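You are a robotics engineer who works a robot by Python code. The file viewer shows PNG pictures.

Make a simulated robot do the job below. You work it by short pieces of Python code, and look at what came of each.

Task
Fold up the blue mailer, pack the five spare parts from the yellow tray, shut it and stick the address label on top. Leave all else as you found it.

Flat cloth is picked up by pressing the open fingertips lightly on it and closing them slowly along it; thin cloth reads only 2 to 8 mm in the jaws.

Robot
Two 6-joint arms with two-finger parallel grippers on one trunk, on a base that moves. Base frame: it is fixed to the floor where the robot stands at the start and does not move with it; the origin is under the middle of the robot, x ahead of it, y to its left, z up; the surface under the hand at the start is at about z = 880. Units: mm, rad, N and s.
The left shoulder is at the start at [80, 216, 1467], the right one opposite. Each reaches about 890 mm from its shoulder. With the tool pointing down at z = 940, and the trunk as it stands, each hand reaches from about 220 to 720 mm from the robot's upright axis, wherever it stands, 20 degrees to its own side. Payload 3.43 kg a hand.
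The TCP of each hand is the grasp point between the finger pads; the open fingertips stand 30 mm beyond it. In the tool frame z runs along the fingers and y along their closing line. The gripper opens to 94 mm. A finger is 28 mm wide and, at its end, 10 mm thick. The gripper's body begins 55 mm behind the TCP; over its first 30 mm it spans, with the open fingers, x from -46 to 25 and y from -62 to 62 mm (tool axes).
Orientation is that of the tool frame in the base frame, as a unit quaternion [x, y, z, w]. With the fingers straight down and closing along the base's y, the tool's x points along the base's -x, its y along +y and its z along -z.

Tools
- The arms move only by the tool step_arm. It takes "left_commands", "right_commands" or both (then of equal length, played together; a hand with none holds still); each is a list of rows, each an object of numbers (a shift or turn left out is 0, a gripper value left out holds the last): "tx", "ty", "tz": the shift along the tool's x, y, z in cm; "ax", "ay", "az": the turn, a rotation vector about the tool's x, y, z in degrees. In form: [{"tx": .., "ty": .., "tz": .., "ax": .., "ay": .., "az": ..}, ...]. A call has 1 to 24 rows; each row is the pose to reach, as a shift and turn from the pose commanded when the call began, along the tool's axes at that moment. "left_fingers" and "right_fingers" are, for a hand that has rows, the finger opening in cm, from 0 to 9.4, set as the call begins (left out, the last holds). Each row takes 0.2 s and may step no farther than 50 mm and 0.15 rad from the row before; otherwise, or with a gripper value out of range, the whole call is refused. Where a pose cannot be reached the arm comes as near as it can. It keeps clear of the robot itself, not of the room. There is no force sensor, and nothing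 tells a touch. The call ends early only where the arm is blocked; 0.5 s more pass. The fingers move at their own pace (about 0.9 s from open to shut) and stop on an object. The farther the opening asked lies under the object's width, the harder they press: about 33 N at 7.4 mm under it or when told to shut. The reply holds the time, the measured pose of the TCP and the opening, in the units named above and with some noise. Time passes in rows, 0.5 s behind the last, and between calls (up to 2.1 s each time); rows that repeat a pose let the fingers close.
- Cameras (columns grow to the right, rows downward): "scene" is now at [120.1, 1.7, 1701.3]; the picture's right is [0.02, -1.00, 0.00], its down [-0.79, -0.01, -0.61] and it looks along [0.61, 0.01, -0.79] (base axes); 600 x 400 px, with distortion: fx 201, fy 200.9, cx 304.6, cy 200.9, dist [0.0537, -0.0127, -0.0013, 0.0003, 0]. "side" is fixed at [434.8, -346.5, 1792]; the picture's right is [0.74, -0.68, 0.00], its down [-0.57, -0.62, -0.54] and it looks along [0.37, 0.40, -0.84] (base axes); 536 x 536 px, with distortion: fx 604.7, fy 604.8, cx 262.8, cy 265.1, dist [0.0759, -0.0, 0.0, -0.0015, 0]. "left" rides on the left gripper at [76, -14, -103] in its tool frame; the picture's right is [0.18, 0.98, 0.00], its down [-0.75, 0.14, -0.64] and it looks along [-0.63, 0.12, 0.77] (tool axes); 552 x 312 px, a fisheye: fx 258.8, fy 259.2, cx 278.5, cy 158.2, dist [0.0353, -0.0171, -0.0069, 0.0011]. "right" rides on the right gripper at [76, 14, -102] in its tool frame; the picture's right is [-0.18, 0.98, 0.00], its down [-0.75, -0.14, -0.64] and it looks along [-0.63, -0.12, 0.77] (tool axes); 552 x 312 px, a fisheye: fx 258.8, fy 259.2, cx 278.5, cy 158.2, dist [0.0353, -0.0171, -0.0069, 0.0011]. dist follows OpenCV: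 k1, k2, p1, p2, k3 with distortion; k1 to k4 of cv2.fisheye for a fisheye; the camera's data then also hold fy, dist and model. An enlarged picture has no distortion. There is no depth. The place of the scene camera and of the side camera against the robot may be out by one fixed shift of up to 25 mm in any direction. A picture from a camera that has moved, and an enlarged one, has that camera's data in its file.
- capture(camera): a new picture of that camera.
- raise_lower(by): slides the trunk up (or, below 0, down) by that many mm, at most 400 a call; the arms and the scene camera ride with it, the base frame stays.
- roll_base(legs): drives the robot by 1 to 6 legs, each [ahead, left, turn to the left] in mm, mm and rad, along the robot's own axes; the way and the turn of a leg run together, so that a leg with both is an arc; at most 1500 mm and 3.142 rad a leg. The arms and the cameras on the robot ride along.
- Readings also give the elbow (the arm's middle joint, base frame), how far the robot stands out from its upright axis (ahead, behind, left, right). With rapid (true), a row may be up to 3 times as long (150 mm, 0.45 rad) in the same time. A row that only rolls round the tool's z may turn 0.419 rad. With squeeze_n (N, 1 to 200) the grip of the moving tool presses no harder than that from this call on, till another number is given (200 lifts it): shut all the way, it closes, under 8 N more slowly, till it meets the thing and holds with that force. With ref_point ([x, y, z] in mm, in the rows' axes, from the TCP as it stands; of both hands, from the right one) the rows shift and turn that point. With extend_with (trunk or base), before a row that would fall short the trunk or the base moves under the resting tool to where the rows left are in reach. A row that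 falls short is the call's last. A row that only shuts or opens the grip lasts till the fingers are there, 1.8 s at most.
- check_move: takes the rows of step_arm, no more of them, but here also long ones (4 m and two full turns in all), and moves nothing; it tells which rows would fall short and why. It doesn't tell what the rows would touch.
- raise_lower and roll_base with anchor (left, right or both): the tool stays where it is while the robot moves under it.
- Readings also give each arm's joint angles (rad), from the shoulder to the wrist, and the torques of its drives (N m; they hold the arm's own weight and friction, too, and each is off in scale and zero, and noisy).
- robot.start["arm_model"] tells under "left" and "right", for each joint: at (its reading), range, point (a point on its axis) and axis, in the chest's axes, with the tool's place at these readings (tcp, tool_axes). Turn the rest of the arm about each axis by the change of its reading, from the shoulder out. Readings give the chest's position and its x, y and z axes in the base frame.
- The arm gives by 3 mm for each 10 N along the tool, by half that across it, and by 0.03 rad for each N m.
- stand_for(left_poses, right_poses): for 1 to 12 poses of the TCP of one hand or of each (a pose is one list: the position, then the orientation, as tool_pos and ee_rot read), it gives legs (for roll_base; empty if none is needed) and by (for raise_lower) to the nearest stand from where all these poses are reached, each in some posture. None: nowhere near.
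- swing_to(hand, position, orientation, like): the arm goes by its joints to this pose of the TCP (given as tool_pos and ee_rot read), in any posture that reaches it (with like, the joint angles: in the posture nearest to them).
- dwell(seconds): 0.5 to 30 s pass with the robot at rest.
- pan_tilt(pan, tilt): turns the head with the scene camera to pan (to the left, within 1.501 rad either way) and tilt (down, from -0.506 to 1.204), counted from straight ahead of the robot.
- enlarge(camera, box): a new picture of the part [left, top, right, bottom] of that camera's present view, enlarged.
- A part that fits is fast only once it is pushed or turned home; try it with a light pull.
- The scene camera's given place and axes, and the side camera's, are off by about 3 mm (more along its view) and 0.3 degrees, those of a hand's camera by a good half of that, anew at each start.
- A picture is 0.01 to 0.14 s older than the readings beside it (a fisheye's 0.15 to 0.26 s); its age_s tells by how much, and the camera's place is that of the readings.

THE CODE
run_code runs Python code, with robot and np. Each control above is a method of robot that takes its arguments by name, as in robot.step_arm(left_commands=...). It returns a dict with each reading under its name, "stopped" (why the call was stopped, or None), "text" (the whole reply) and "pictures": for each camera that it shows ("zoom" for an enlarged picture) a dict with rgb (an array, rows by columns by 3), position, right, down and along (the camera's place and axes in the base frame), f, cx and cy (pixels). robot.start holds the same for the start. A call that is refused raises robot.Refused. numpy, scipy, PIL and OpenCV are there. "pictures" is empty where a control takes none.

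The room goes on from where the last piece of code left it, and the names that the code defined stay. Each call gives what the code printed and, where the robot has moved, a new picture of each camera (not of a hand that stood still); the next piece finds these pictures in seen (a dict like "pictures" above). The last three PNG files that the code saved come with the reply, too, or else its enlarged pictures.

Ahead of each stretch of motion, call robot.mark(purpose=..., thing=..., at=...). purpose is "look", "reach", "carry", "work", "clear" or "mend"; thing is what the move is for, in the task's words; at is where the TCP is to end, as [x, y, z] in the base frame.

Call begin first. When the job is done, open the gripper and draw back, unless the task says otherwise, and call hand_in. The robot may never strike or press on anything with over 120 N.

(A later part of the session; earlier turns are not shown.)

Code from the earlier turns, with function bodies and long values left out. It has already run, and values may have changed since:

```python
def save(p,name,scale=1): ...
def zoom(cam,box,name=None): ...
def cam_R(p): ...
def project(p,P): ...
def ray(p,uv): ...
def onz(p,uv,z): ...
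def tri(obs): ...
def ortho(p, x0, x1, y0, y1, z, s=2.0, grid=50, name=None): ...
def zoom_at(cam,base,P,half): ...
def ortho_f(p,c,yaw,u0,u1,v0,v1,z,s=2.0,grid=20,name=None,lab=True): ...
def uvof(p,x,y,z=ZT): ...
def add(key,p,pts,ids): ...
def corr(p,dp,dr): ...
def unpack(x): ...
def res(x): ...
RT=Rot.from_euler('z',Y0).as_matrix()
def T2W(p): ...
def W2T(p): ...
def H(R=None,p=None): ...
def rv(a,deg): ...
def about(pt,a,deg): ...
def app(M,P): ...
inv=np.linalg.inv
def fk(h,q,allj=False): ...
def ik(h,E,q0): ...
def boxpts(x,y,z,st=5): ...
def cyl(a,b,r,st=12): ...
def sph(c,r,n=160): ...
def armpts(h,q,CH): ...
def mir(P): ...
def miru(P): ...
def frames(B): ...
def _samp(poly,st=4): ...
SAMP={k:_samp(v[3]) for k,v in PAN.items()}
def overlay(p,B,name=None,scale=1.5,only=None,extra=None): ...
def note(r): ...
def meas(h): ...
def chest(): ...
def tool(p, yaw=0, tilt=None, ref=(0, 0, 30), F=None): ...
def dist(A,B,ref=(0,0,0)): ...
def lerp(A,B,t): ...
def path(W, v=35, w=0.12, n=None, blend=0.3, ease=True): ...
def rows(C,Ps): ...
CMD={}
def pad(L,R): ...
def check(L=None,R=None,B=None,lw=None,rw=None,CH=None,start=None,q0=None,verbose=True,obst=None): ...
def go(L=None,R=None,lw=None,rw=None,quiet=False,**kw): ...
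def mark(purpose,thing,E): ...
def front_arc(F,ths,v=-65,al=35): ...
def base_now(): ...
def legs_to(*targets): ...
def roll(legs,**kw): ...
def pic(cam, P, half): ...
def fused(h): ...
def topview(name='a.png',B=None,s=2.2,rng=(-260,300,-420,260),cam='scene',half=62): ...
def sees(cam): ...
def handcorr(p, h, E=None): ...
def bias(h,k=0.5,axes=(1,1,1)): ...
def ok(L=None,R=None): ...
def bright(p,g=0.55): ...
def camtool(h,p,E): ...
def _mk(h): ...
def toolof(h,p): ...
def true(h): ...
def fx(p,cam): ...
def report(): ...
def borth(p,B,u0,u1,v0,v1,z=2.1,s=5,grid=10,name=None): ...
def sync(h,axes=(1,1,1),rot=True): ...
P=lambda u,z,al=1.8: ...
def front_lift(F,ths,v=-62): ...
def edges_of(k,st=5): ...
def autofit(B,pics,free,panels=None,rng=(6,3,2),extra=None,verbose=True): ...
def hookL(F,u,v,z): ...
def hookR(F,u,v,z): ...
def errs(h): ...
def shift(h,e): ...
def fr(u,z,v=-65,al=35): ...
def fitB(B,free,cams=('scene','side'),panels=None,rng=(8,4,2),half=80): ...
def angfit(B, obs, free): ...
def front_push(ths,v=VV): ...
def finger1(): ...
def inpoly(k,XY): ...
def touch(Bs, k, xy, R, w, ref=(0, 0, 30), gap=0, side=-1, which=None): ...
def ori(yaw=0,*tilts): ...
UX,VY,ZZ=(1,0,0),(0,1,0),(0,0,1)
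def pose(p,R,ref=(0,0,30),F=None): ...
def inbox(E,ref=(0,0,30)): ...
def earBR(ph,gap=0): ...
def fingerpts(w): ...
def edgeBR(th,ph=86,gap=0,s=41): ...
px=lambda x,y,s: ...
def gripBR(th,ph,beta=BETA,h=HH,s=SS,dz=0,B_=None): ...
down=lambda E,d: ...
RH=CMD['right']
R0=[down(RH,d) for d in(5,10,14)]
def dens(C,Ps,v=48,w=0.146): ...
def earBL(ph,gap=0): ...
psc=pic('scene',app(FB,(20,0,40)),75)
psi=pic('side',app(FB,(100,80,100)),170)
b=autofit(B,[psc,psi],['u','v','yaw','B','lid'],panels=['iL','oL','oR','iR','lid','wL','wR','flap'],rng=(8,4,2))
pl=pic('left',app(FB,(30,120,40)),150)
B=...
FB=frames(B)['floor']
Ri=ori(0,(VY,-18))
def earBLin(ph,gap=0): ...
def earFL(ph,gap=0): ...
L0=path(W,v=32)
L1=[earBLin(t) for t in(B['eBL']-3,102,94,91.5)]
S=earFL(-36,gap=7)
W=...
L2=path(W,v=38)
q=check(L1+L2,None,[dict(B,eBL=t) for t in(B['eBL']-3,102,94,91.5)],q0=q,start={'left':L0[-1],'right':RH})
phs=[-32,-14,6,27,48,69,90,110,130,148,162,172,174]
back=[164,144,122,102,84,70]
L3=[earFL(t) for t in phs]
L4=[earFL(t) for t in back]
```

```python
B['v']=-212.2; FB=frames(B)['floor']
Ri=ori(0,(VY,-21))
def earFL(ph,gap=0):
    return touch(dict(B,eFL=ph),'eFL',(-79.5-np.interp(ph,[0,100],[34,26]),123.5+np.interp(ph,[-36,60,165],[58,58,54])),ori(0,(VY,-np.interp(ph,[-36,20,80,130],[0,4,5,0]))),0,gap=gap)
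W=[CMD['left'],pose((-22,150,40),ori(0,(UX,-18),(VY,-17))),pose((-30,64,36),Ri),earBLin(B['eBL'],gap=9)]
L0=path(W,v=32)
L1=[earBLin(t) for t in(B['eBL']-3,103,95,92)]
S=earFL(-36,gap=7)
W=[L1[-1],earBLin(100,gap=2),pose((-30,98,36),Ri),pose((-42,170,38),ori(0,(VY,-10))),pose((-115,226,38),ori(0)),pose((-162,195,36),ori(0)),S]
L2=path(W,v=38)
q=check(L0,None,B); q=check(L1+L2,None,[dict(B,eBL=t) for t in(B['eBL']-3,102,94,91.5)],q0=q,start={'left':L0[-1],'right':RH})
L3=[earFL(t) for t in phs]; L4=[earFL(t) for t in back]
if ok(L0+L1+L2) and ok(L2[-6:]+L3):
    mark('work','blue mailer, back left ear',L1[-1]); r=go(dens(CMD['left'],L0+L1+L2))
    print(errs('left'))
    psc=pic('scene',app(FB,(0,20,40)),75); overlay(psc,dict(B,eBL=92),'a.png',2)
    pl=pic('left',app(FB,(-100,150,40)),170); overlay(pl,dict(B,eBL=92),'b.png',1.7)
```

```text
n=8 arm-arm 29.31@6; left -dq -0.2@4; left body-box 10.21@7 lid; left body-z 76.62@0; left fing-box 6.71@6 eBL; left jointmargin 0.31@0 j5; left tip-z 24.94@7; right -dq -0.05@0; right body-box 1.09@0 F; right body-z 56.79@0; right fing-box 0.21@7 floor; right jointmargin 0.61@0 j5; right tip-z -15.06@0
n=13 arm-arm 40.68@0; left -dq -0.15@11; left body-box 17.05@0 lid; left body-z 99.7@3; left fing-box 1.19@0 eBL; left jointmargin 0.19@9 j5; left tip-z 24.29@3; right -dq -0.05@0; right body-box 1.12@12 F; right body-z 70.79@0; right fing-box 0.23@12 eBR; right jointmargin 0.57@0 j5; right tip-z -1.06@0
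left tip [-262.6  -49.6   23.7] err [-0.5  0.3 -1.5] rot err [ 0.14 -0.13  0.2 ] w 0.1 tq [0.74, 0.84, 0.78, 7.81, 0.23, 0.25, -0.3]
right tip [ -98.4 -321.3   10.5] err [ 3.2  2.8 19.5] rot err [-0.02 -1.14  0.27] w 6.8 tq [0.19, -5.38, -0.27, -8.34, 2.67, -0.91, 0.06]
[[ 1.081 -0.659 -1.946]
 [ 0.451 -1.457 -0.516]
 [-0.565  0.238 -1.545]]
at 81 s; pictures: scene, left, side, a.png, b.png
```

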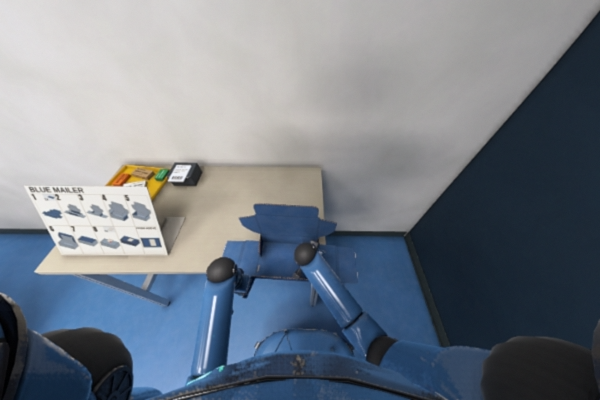

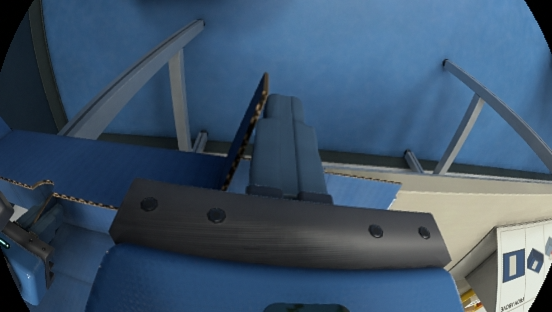

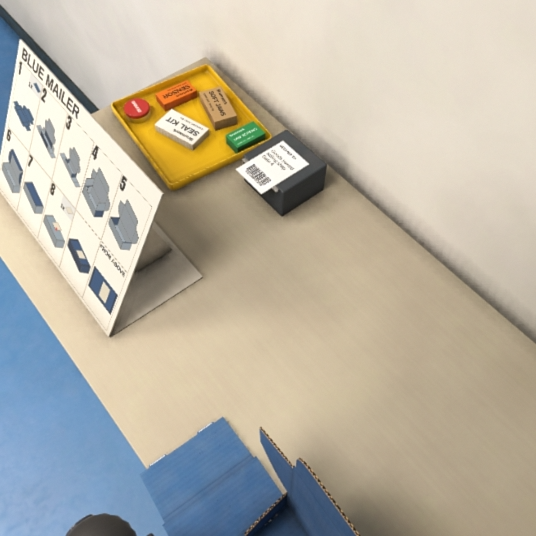

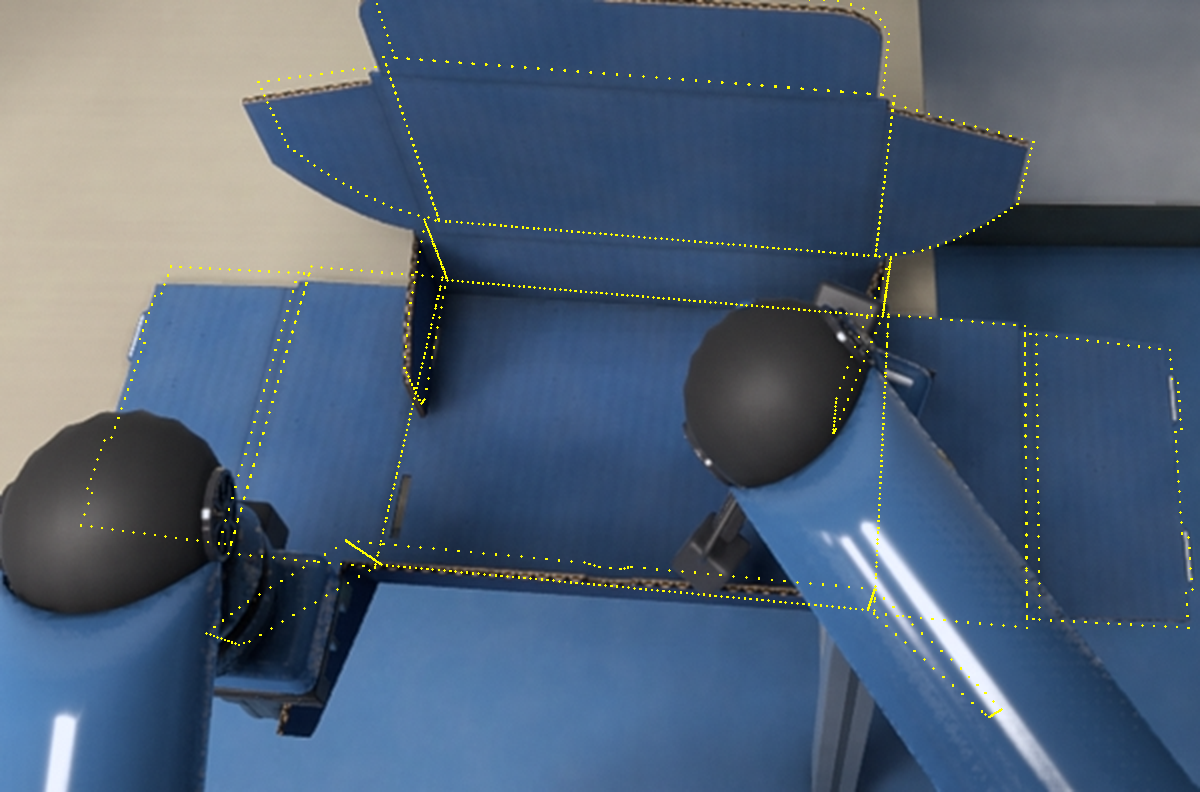

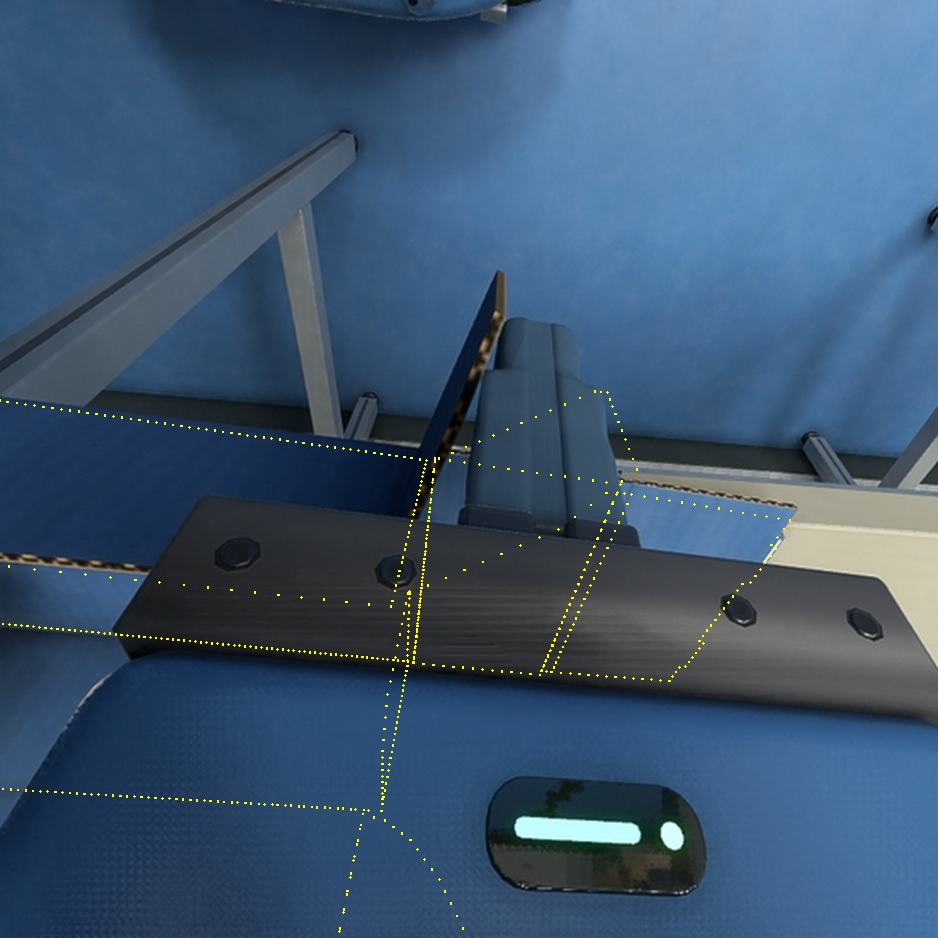

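```python
psc=pic('scene',app(FB,(20,0,40)),85); psi=pic('side',app(FB,(100,80,100)),170)
b=autofit(B,[psc,psi],['u','v','yaw','B','lid'],panels=['iL','oL','oR','iR','lid','wL','wR','flap'],rng=(14,8,4,2))
p=pic('scene',app(FB,(-20,60,40)),50); overlay(p,dict(b,eBL=97,F=75,eFL=-72),'a.png',2)
print(app(inv(frames(b)['floor'])@true('left'),(0,0,30)))
```

```text
{'u': (-133.91, 0.2), 'v': (-210.67, 0.2), 'yaw': (-2.91, 0.1), 'B': (92.24, 0.2), 'lid': (-0.71, 0.3)} n 274 med 0.38
[-136.726  154.338   23.701]
at 81 s; pictures: a.png
```

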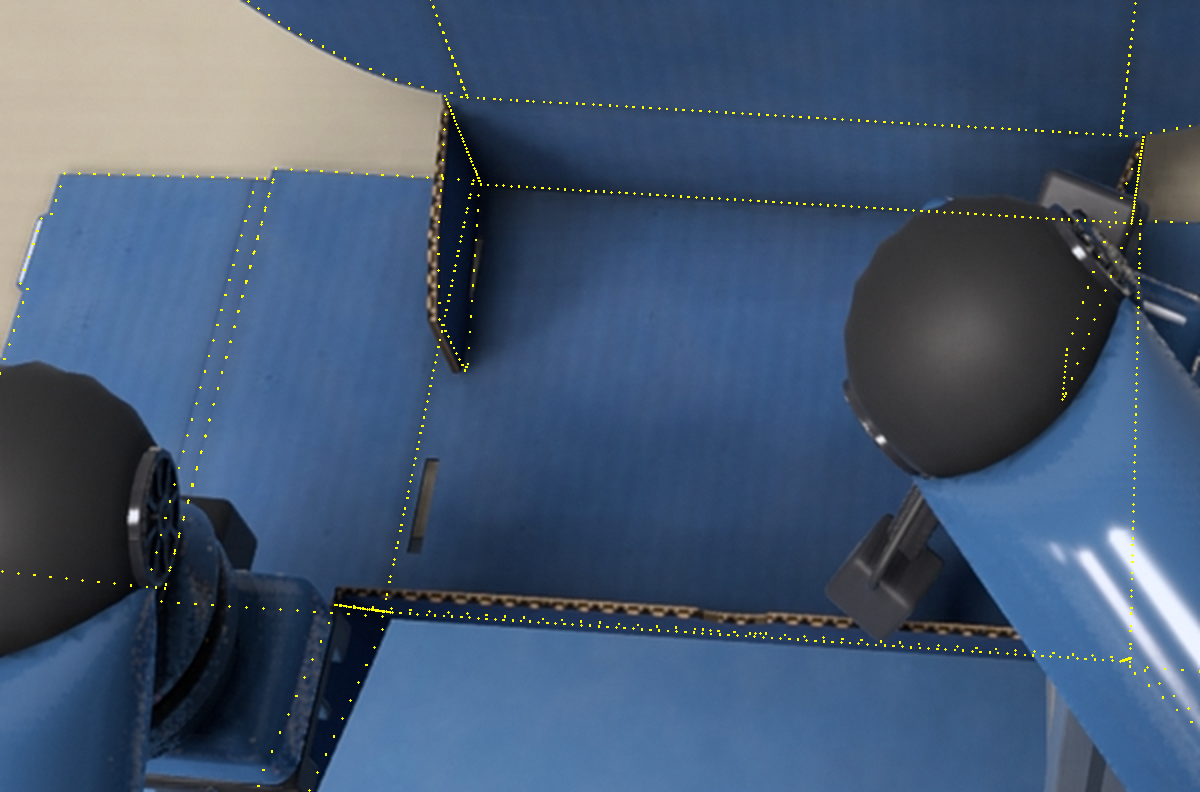

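```python
B=dict(b,eBL=96,F=79,eFL=-38,u=-133.2); FB=frames(B)['floor']
S=pose((-147,149,30),ori(0))
L0=[pose((-137,158,38),ori(0)),pose((-137,163,60),ori(0,(VY,-2))),pose((-139,162,78),ori(0,(VY,-3))),pose((-145,153,80),ori(0,(VY,-3))),pose((-148,149,66),ori(0,(VY,-2))),pose((-148,149,44),ori(0)),S]
check(L0[3:],None,B,start={'left':L0[2],'right':RH})
if ok(L0):
    mark('mend','blue mailer, front left ear',S); r=go(L0)
    pl=pic('left',app(FB,(-110,150,40)),150); overlay(pl,B,'b.png',1.7)
```

```text
n=4 arm-arm 118.75@3; left -dq -0.2@0; left body-box 41.01@3 F; left fing-box 8.43@3 eFL; left jointmargin 0.13@0 j5; left tip-z 30.0@3; right -dq -0.01@0; right body-box 3.52@3 F; right body-z 70.79@0; right fing-box 0.37@3 floor; right jointmargin 0.57@0 j5; right tip-z -1.06@0
left tip [-271.2  -56.2   30. ] err [ 1.3 -1.8 -0. ] rot err [ 0.03 -0.27  0.22] w 0.1 tq [1.0, 0.24, 0.48, 6.92, -0.01, 0.22, -0.26]
right tip [ -98.4 -321.3   10.3] err [ 3.2  2.8 19.4] rot err [-0.02 -1.13  0.26] w 6.7 tq [-0.29, -5.67, -0.18, -7.88, 2.61, -0.92, 0.06]
at 84 s; pictures: scene, left, side, b.png
```

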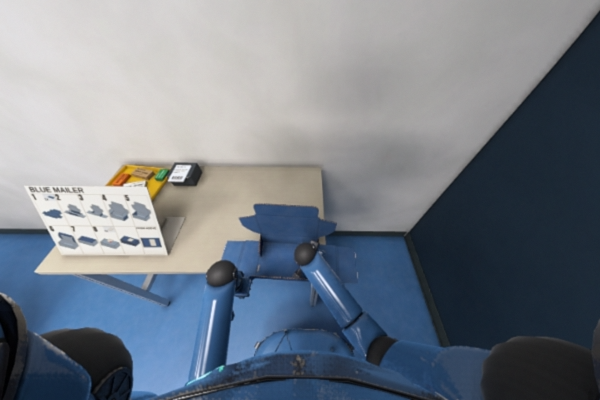

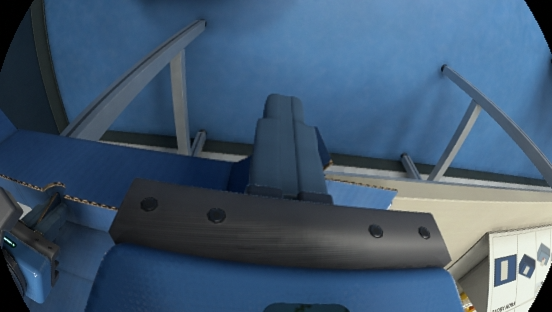

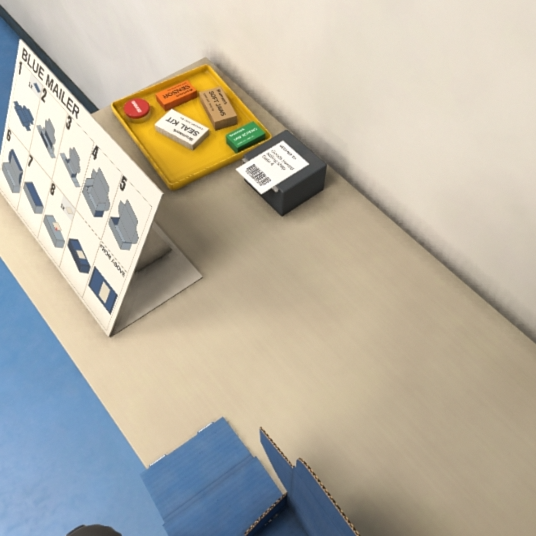

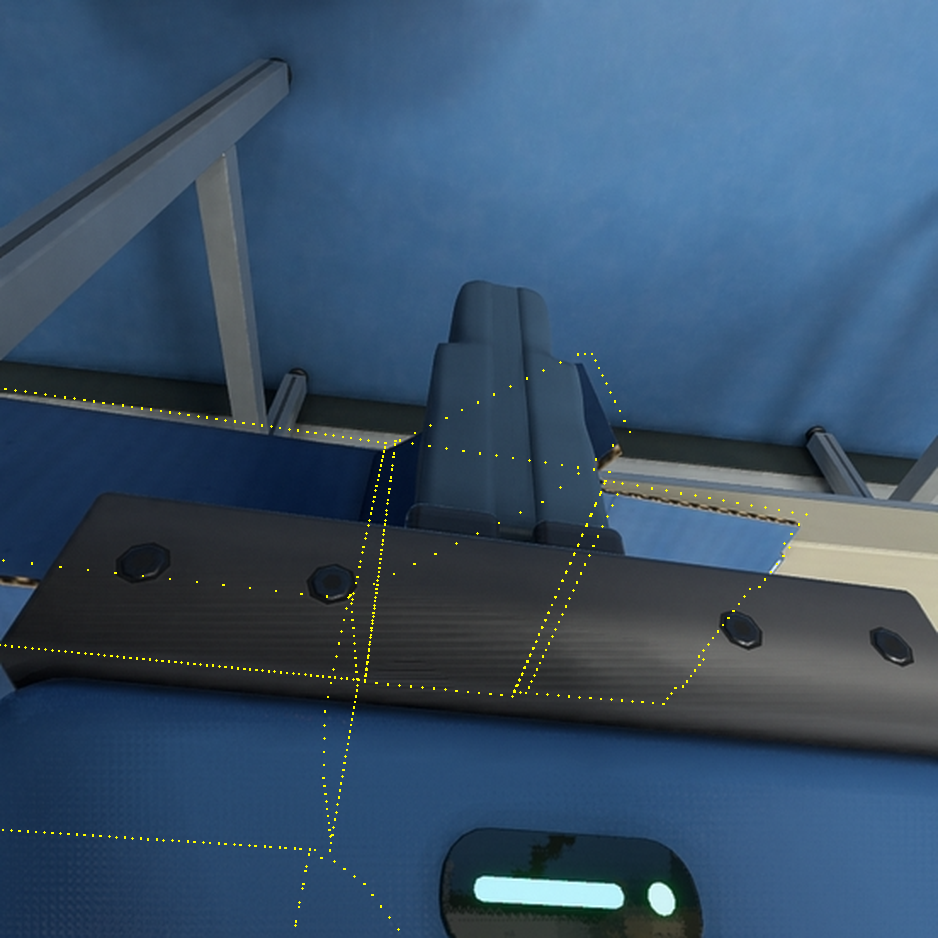

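```python
B['u']=-132.3; B['F']=80; FB=frames(B)['floor']
phs=[-36,-16,5,27,49,71,92,113,133,151,165,175,177]; back=[166,146,124,103,84,66]
L3=[earFL(t) for t in phs]; L4=[earFL(t) for t in back]
check(L3+L4,None,[dict(B,eFL=t) for t in phs+back])
# clearance to everything but the ear itself
def check_other(L,R,Bs,skip,**kw):
    global SAMP
    keep=SAMP; SAMP={k:(v if k not in skip else v[:1]+np.array([0,0,-5000])) for k,v in keep.items()}
    try: return check(L,R,Bs,**kw)
    finally: SAMP=keep
check_other(L3+L4,None,[dict(B,eFL=t) for t in phs+back],['eFL'])
if ok(L3+L4):
    mark('work','blue mailer, front left ear',L3[-1]); r=go(dens(CMD['left'],L3+L4))
    psc=pic('scene',app(FB,(20,0,40)),85); psi=pic('side',app(FB,(100,80,100)),170)
    b=autofit(B,[psc,psi],['u','v','yaw','B','lid'],panels=['iL','oL','oR','iR','lid','wL','wR','flap'],rng=(14,8,4,2))
    p=pic('scene',app(FB,(-20,60,40)),50); overlay(p,dict(b,eFL=84),'a.png',2)
    pl=pic('left',app(FB,(-50,120,30)),170); overlay(pl,dict(b,eFL=84),'b.png',1.7)
```

```text
n=19 arm-arm 33.22@12; left -dq -0.08@6; left body-box 35.19@0 F; left body-z 114.69@12; left fing-box 0.89@0 eFL; left jointmargin 0.17@8 j5; left tip-z 25.05@0; right -dq -0.05@0; right body-box 1.13@18 F; right body-z 56.79@0; right fing-box 0.24@0 floor; right jointmargin 0.61@0 j5; right tip-z -15.06@0
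n=19 arm-arm 33.22@12; left -dq -0.08@6; left body-box 35.19@0 F; left body-z 114.69@12; left fing-box 4.27@12 F; left jointmargin 0.17@8 j5; left tip-z 25.05@0; right -dq -0.05@0; right body-box 1.13@18 F; right body-z 56.79@0; right fing-box 0.24@0 floor; right jointmargin 0.61@0 j5; right tip-z -15.06@0
left tip [-164.9  -43.5   37.8] err [ 0.3 -1.9  0.9] rot err [-0.13  0.12  0.32] w 0.1 tq [0.13, 4.9, 0.54, 7.33, -0.09, 0.29, -0.24]
right tip [ -98.5 -321.3   10.3] err [ 3.1  2.8 19.4] rot err [-0.01 -1.13  0.26] w 6.7 tq [-0.84, -5.9, -0.25, -8.17, 2.47, -0.96, 0.12]
{'u': (-133.83, 0.2), 'v': (-210.86, 0.3), 'yaw': (-2.92, 0.1), 'B': (92.32, 0.2), 'lid': (-0.79, 0.3)} n 248 med 0.41
at 88 s; pictures: scene, left, side, a.png, b.png
```

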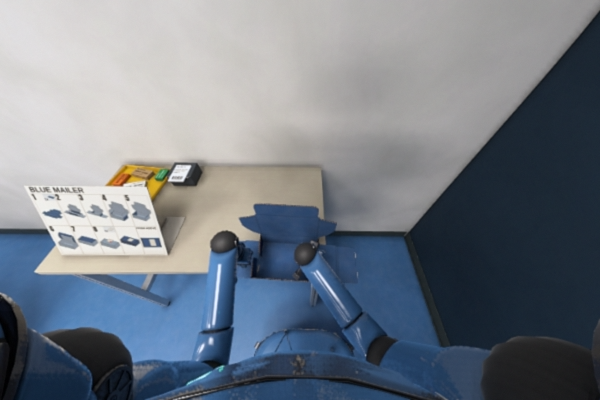

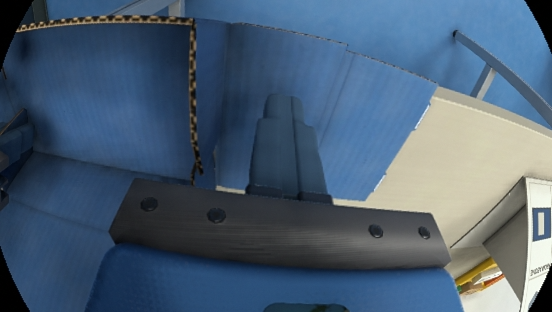

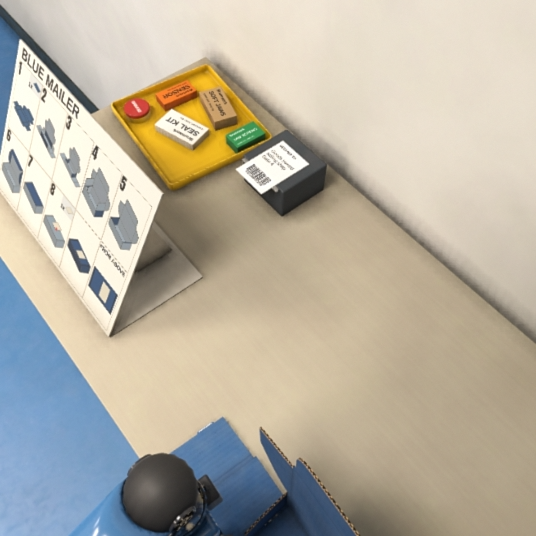

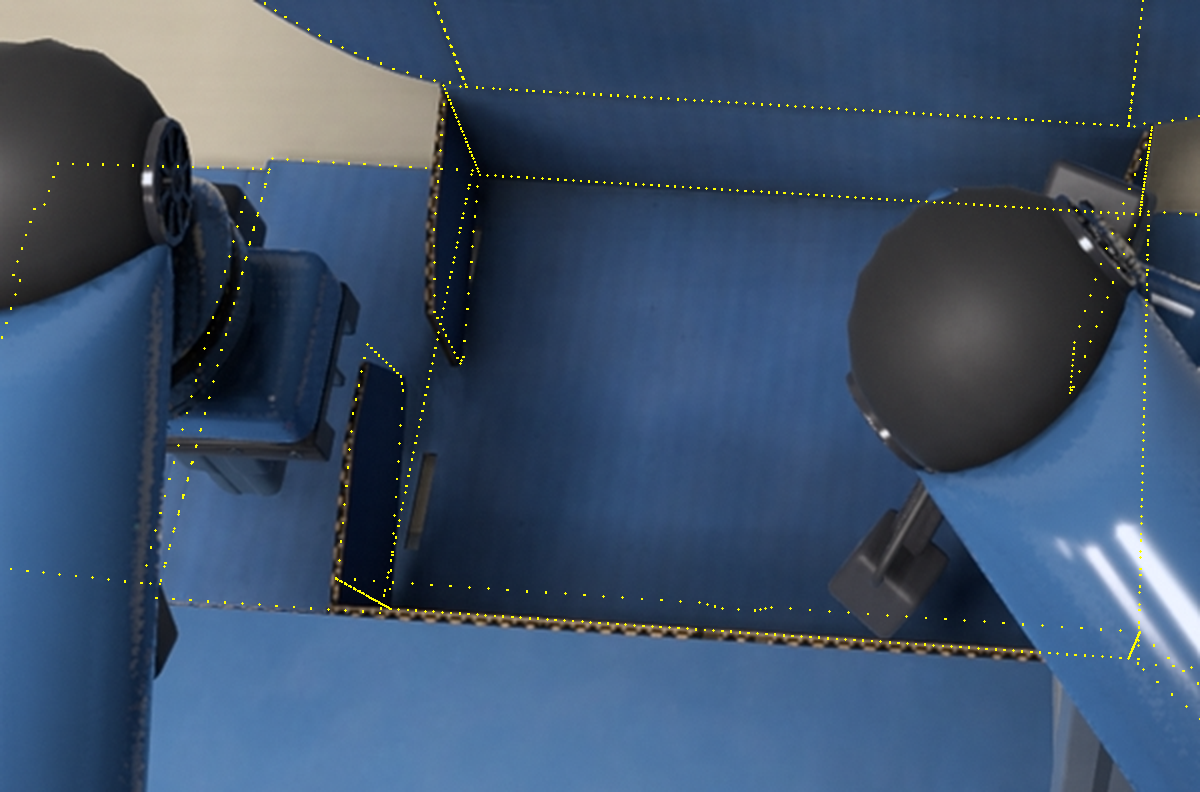

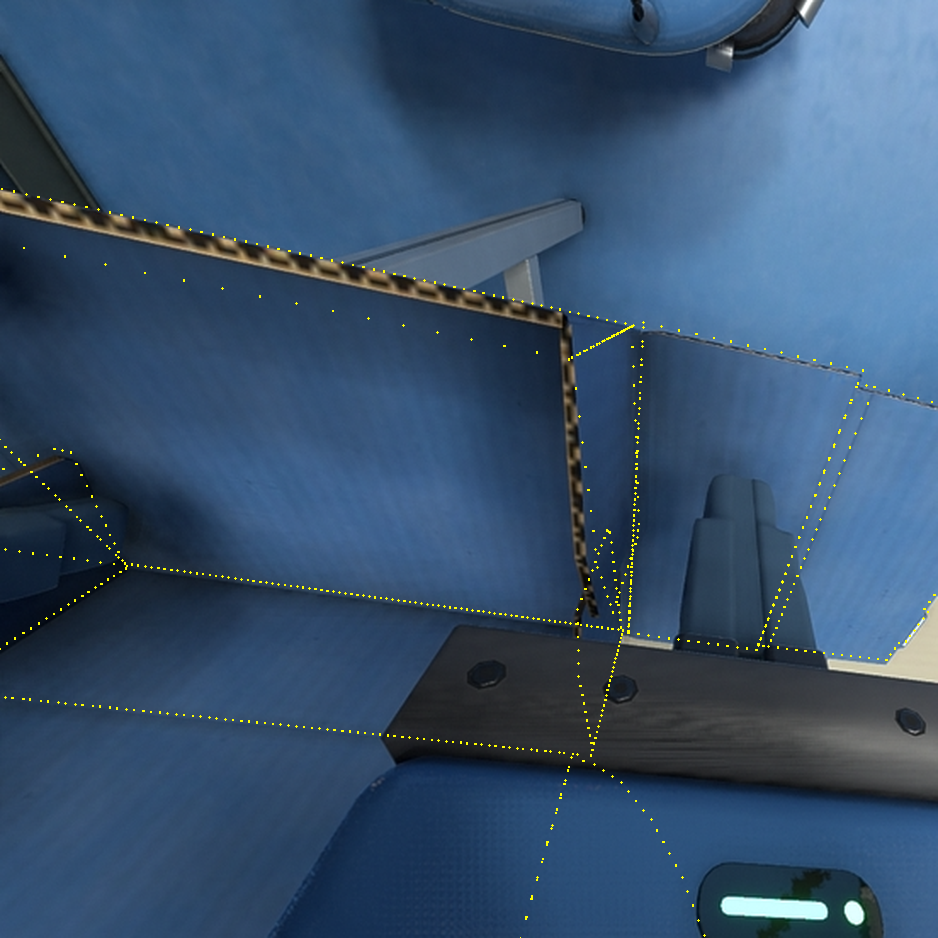

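```python
B=dict(b,u=-133.0,eFL=85)
B=angfit(B,[(p,px(335,610,2),'F',(-154.5,123.5)),(p,px(362,364,2),'eFL',(-137,198.5)),(pl,px(566,320,1.7),'F',(-154.5,123.5)),(pl,px(594,614,1.7),'eFL',(-137,198.5))],['F','eFL']); FB=frames(B)['floor']
cam=app(true('right'),(80,14,-110)); print(app(inv(FB),cam))
pz=fx(zoom('left',[0,0,110,130]),'left'); overlay(pz,B,'a.png',1.6,extra=np.array([cam]))
for al in(25,30,35):
    E=pose((-72,185,-15),ori(0,(VY,-al)),ref=(-14,0,30)); print(al,ok([E]),ok([E@H(None,[0,0,-45])]), W2T(app(E,(-14,0,30))))
```

```text
{'F': 73.0, 'eFL': 86.1} res [-1.1 -0.8  1.3 -1.5  0.7 -2.1  1.3 -0.7]
[-81.62  -50.848 100.007]
25 True True [-195.482  -22.432  -15.   ]
left hand would fall short: row 1 (row 1: the arm would meet the robot's body; short by 12.0 mm and 0.07 rad; no clear posture reaches the last pose from here; it does with the base 71.0 mm ahead and 71.0 to the left; it does with the tool turned by [0.035, 0.262, 0.0] rad about the base axes; with extend_with the robot looks for a place from which the rows are in reach)
30 True False [-195.482  -22.432  -15.   ]
left hand would fall short: row 1 (row 1: the arm would meet the robot's body; short by 8.0 mm and 0.052 rad; no clear posture reaches the last pose from here; it does with the base 71.0 mm ahead and 71.0 to the left; it does with the tool turned by [0.035, 0.262, 0.0] rad about the base axes; with extend_with the robot looks for a place from which the rows are in reach)
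left hand would fall short: row 1 (row 1: the arm would meet the robot's body; short by 20.0 mm and 0.122 rad; no clear posture reaches the last pose from here; it does with the base 100.0 mm ahead and 0.0 to the left; it does with the tool turned by [0.035, 0.262, 0.0] rad about the base axes; with extend_with the robot looks for a place from which the rows are in reach)
35 False False [-195.482  -22.432  -15.   ]
at 88 s; pictures: scene, side, a.png
```

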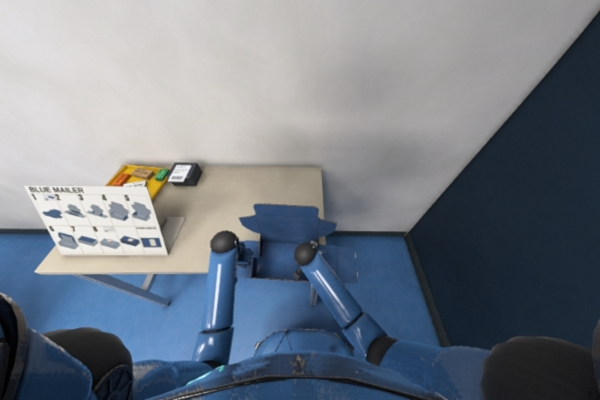

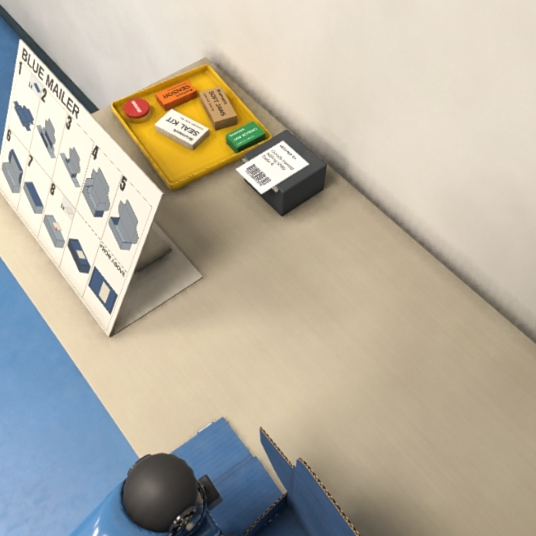

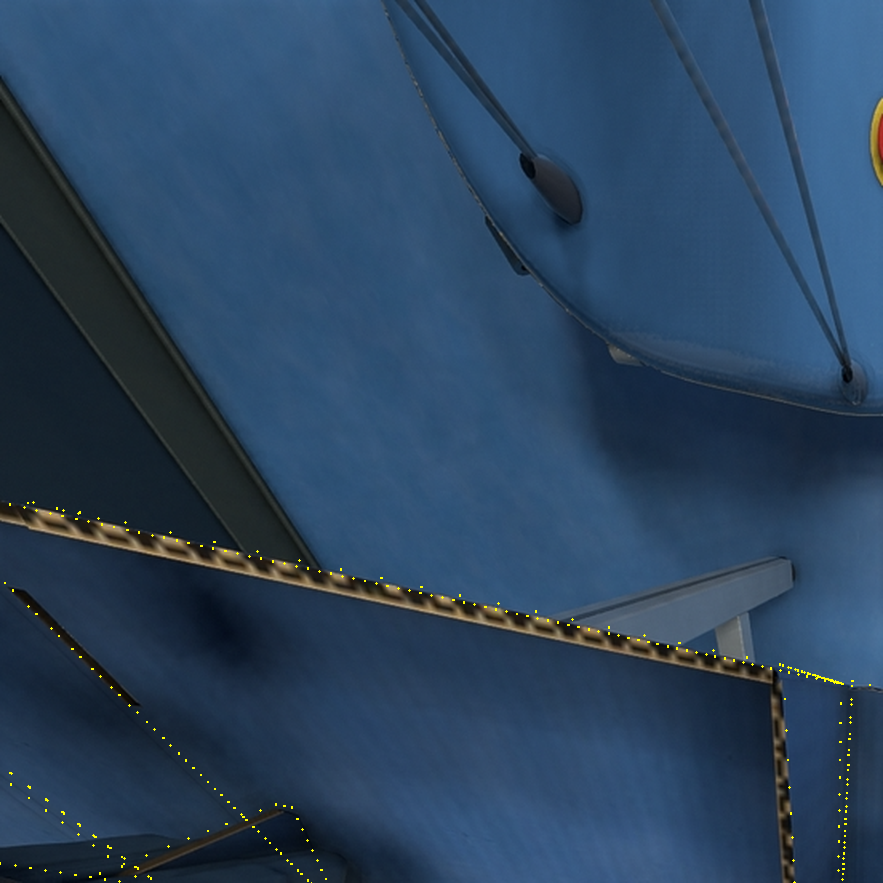

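```python
def flapL(th,gap=0):
    al=np.interp(th,[0,45,90],[55,50,42]); ro=np.interp(th,[0,20,90],[0,14,38])
    return touch(dict(B,oL=th),'oL',(-81+np.interp(th,[0,30,90],[15,17,26]),126.7+np.interp(th,[0,60,90],[65,62,58])),ori(0,(VY,-al),(UX,-ro)),0,ref=(-14,0,30),gap=gap)
def wallF(th,gap=0,v=98):
    return touch(dict(B,F=th),'F',(-79.5-56,v),ori(0,(VY,-38)),0,ref=(-14,0,30),gap=gap)
ths=[0,10,24,40,56,72,84,90]
P=[flapL(t) for t in ths]; print([tuple(inbox(E,(-14,0,30))) for E in P[::2]])
for back_ in(60,90,120):
    sh=H(None,RT@np.array([back_,0,0])); print(back_,[ok([sh@E]) for E in [P[0]@H(None,[0,0,-30]),P[0],P[3],P[-1],wallF(73,10)]])
c=H(None,RT@np.array([-90,0,0]))@chest()
check_other(P,None,[dict(B,oL=t) for t in ths],['oL'],CH=c,start={'left':P[0],'right':RH});
```

```text
[(np.float64(-66.0), np.float64(191.7), np.float64(-10.4)), (np.float64(-64.4), np.float64(192.2), np.float64(10.8)), (np.float64(-60.1), np.float64(176.9), np.float64(42.2)), (np.float64(-55.9), np.float64(149.4), np.float64(57.7))]
left hand would fall short: row 1 (row 1: the arm would meet the robot's body; short by 16.0 mm and 0.209 rad; no clear posture reaches the last pose from here; it does with the base 71.0 mm ahead and 71.0 to the left; it does with the tool turned by [0.122, 0.175, 0.157] rad about the base axes; with extend_with the robot looks for a place from which the rows are in reach)
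left hand would fall short: row 1 (row 1: the arm would meet the robot's body; short by 5.0 mm and 0.052 rad; no clear posture reaches the last pose from here; it does with the base 71.0 mm ahead and 71.0 to the left; it does with the tool turned by [0.035, 0.262, 0.0] rad about the base axes; with extend_with the robot looks for a place from which the rows are in reach)
left hand would fall short: row 1 (row 1: the arm would meet the robot's body; short by 13.0 mm and 0.244 rad; no clear posture reaches the last pose from here; it does with the base 0.0 mm ahead and 100.0 to the left; it does with the tool turned by [0.14, 0.209, 0.07] rad about the base axes; with extend_with the robot looks for a place from which the rows are in reach)
left hand would fall short: row 1 (row 1: the arm would meet the robot's body; short by 2.0 mm and 0.105 rad; the last pose is in reach with the trunk moved by -150.0 mm; with extend_with the robot looks for a place from which the rows are in reach)
60 [False, False, False, False, True]
left hand would fall short: row 1 (row 1: the arm would meet the robot's body; short by 4.0 mm and 0.052 rad; no clear posture reaches the last pose from here; it does with the base 71.0 mm ahead and 71.0 to the left; it does with the tool turned by [0.035, 0.262, 0.0] rad about the base axes; with extend_with the robot looks for a place from which the rows are in reach)
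90 [False, True, True, True, True]
120 [True, True, True, True, True]
n=8 left -dq -1.29@0; left body-box 18.61@0 F; left fing-box 2.41@5 tL; left jointmargin 0.71@5 j3; left tip-z -33.37@0; right -dq -0.28@0; right body-box 7.4@7 F; right body-z 70.79@0; right fing-box 0.19@7 eBR; right jointmargin 0.67@7 j5; right tip-z -1.06@0
at 88 s; pictures: scene, side
```

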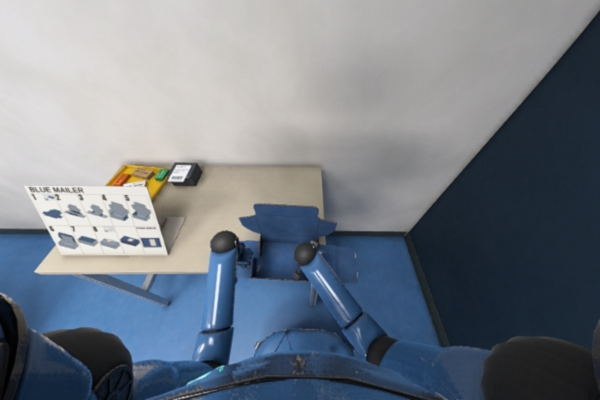

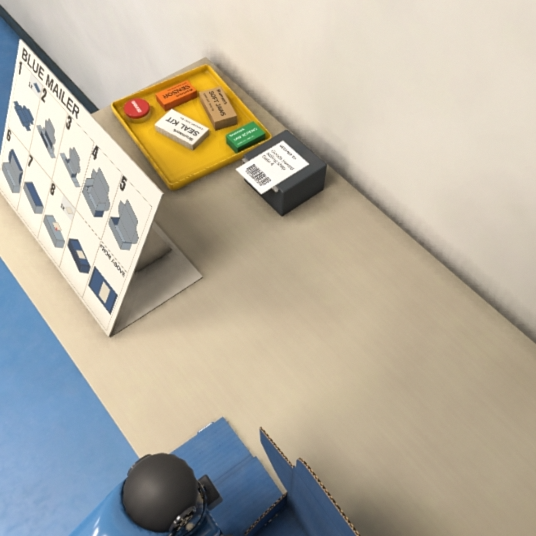

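```python
mark('reach','blue mailer, left side wall',CMD['left'])
r=roll([[-120,0,0]],anchor='both')
for h in CMD: print(h,errs(h))
psc=pic('scene',app(FB,(20,0,40)),75); psi=pic('side',app(FB,(100,80,100)),170)
b=autofit(B,[psc,psi],['u','v','yaw','B','lid'],panels=['iL','oL','oR','iR','lid','wL','wR','flap'],rng=(8,4,2)); overlay(psc,b,'a.png',2)
pl=pic('left',app(FB,(-50,150,10)),170); overlay(pl,b,'b.png',1.7);
```

```text
None base [-62.8, -372.0, -0.074] [-684.274 -280.631  586.2  ]
left tip [-164.7  -44.    39.8] err [ 0.4 -2.4  2.9] rot err [-0.09 -0.33  0.29] w 0.1 tq [0.55, 9.62, 0.58, 7.97, -0.05, 0.43, -0.31]
right tip [ -98.3 -321.3   10.4] err [ 3.3  2.8 19.4] rot err [-0.04 -1.1   0.28] w 6.7 tq [0.61, -2.34, -0.23, -6.02, 1.53, -0.76, 0.04]
left [[-0.311 -1.88   1.217]
 [-0.373 -0.9    2.903]
 [ 0.239 -2.352  2.9  ]]
right [[ 2.365  2.526 17.241]
 [ 1.661  3.283 17.487]
 [ 2.78   2.741 19.184]]
{'u': (-132.68, 0.3), 'v': (-211.34, 0.3), 'yaw': (-2.63, 0.1), 'B': (91.89, 0.2), 'lid': (-0.14, 0.3)} n 217 med 0.28
at 91 s; pictures: scene, side, a.png, b.png
```

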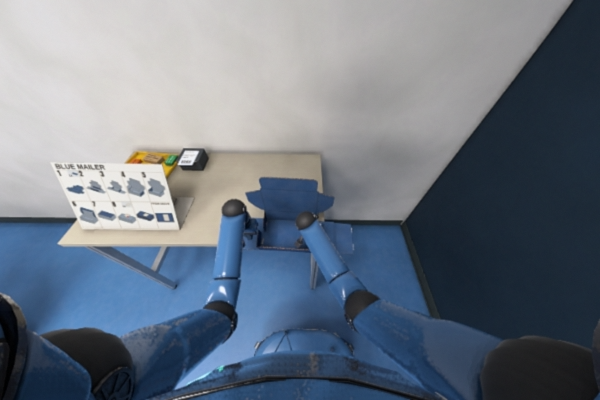

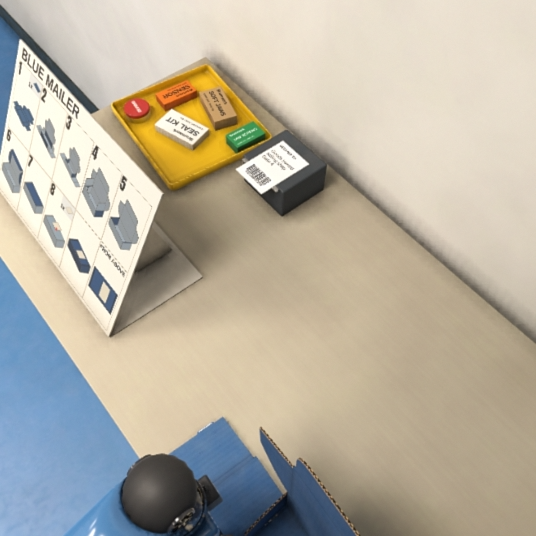

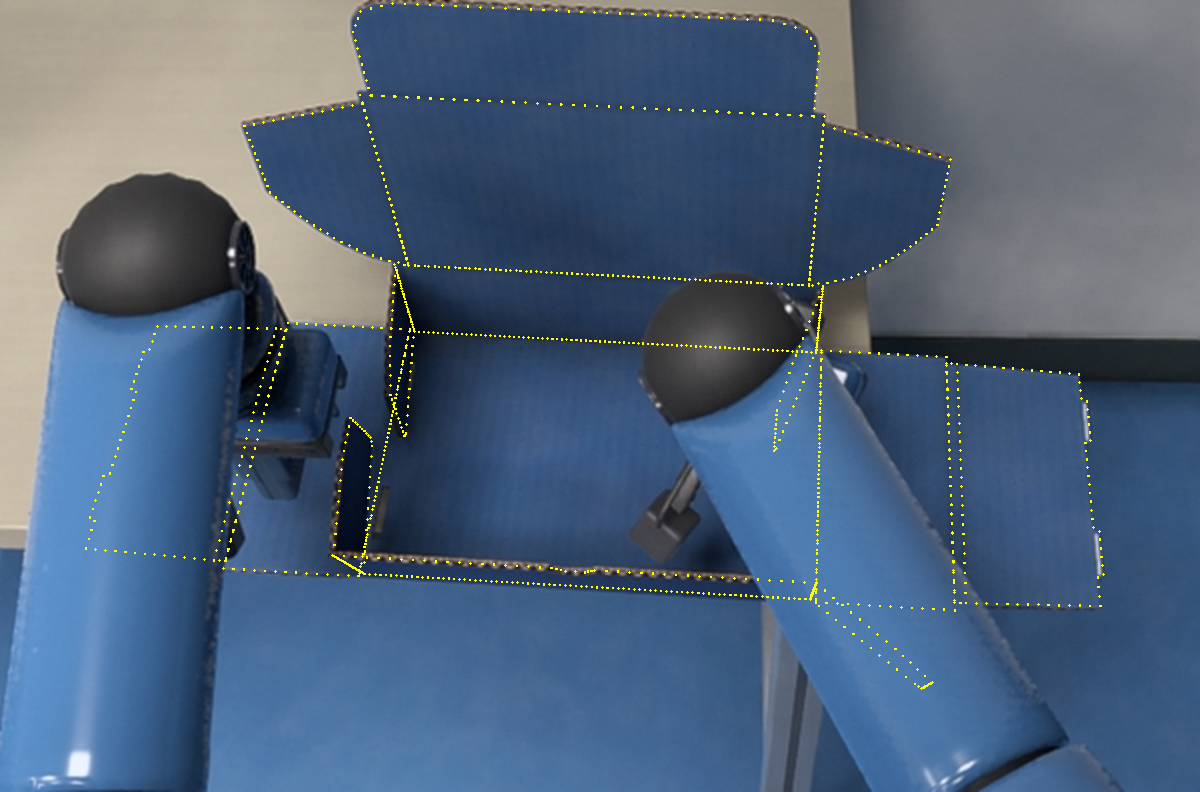

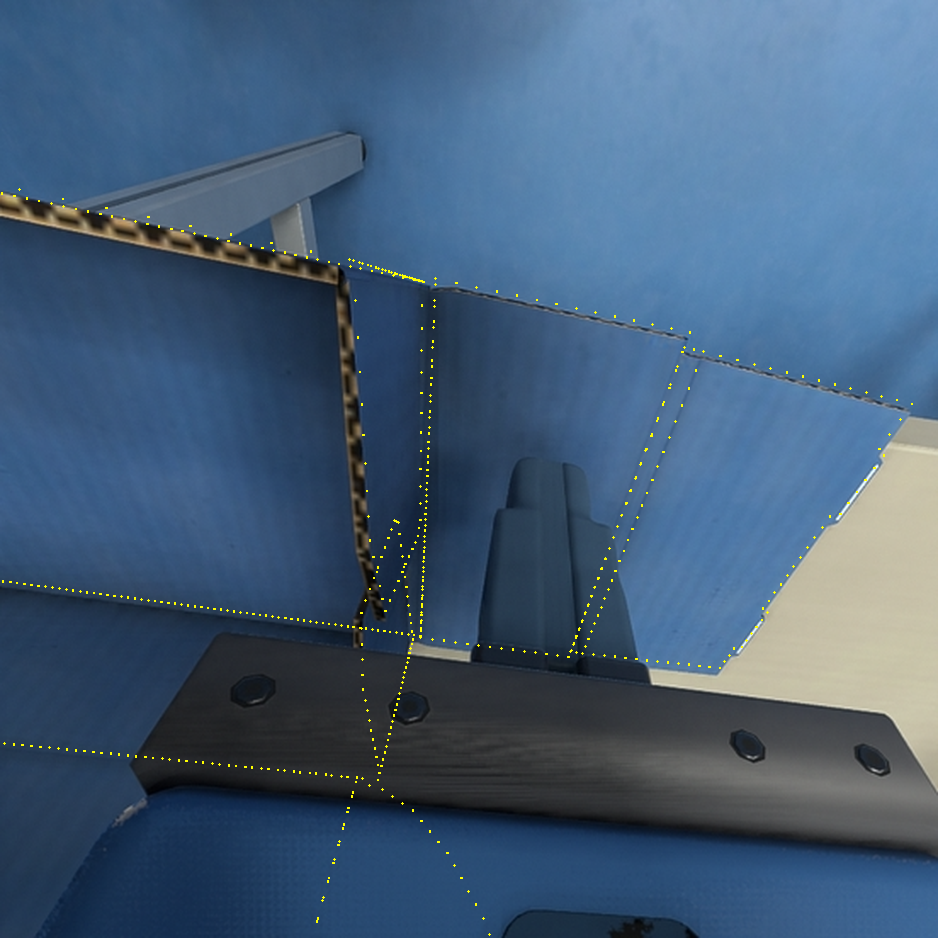

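```python
shift('left',(0,-1.7,2.3))
B=dict(b,u=-131.3,v=-212.0); FB=frames(B)['floor']
RF=(-14,0,30)
A0=wallF(73,gap=7)
W=[CMD['left'],pose((-75,172,48),ori(0,(VY,-16)),RF),pose((-128,160,58),ori(0,(VY,-32)),RF),pose((-122,100,54),ori(0,(VY,-38)),RF),A0]
La=path(W,v=30)
Lb=[wallF(t) for t in(76,85,91,92)]
S=flapL(0,gap=3)
W=[Lb[-1],wallF(76,gap=6),pose((-112,165,25),ori(0,(VY,-50)),RF),S@H(None,[3,0,-26]),S]
Lc=path(W,v=28)
check(La,None,B); check(Lc[2:],None,dict(B,F=82),start={'left':Lc[1],'right':RH})
print(W2T(app(S,RF)))
if ok(La+Lb+Lc):
    mark('reach','blue mailer, left side wall',S); r=go(dens(CMD['left'],La+Lb+Lc))
    print(errs('left'))
    p=pic('scene',app(FB,(-20,60,40)),45); overlay(p,dict(B,F=82),'a.png',2)
    pl=pic('left',app(true('left'),(0,0,20)),110); overlay(pl,dict(B,F=82),'b.png',1.7)
```

```text
n=8 arm-arm 90.73@7; left -dq -0.17@4; left body-box 44.12@0 eFL; left fing-box 8.06@7 F; left jointmargin 0.32@0 j5; left tip-z 34.98@7; right -dq -0.06@0; right body-box 1.11@0 F; right body-z 56.79@0; right fing-box 0.44@0 floor; right jointmargin 0.75@0 j5; right tip-z -15.06@0
n=5 left -dq -1.01@0; left body-box 29.65@4 eFL; left fing-box 3.14@4 oL; left jointmargin 0.62@0 j3; left tip-z -36.37@4; right -dq -0.01@0; right body-box 1.46@0 F; right body-z 70.79@0; right fing-box 0.34@4 eBR; right jointmargin 0.71@0 j5; right tip-z -1.06@0
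[-188.434  -17.473  -13.43 ]
left tip [-196.5  -18.3  -26.4] err [-0.  -1.2 -1.5] rot err [0.01 0.08 0.32] w 0.1 tq [0.54, 2.2, 0.9, 8.19, 0.4, 1.07, -0.26]
right tip [ -94.1 -320.6    9.2] err [ 7.5  3.5 18.2] rot err [ 0.12 -0.94 -0.01] w 6.7 tq [-0.32, 12.19, -0.21, 3.41, -0.09, -0.02, -0.14]
[[ 0.955 -0.652 -2.009]
 [ 1.196 -0.198 -2.67 ]
 [ 0.007 -1.295 -1.503]]
at 96 s; pictures: scene, right, left, side, a.png, b.png
```

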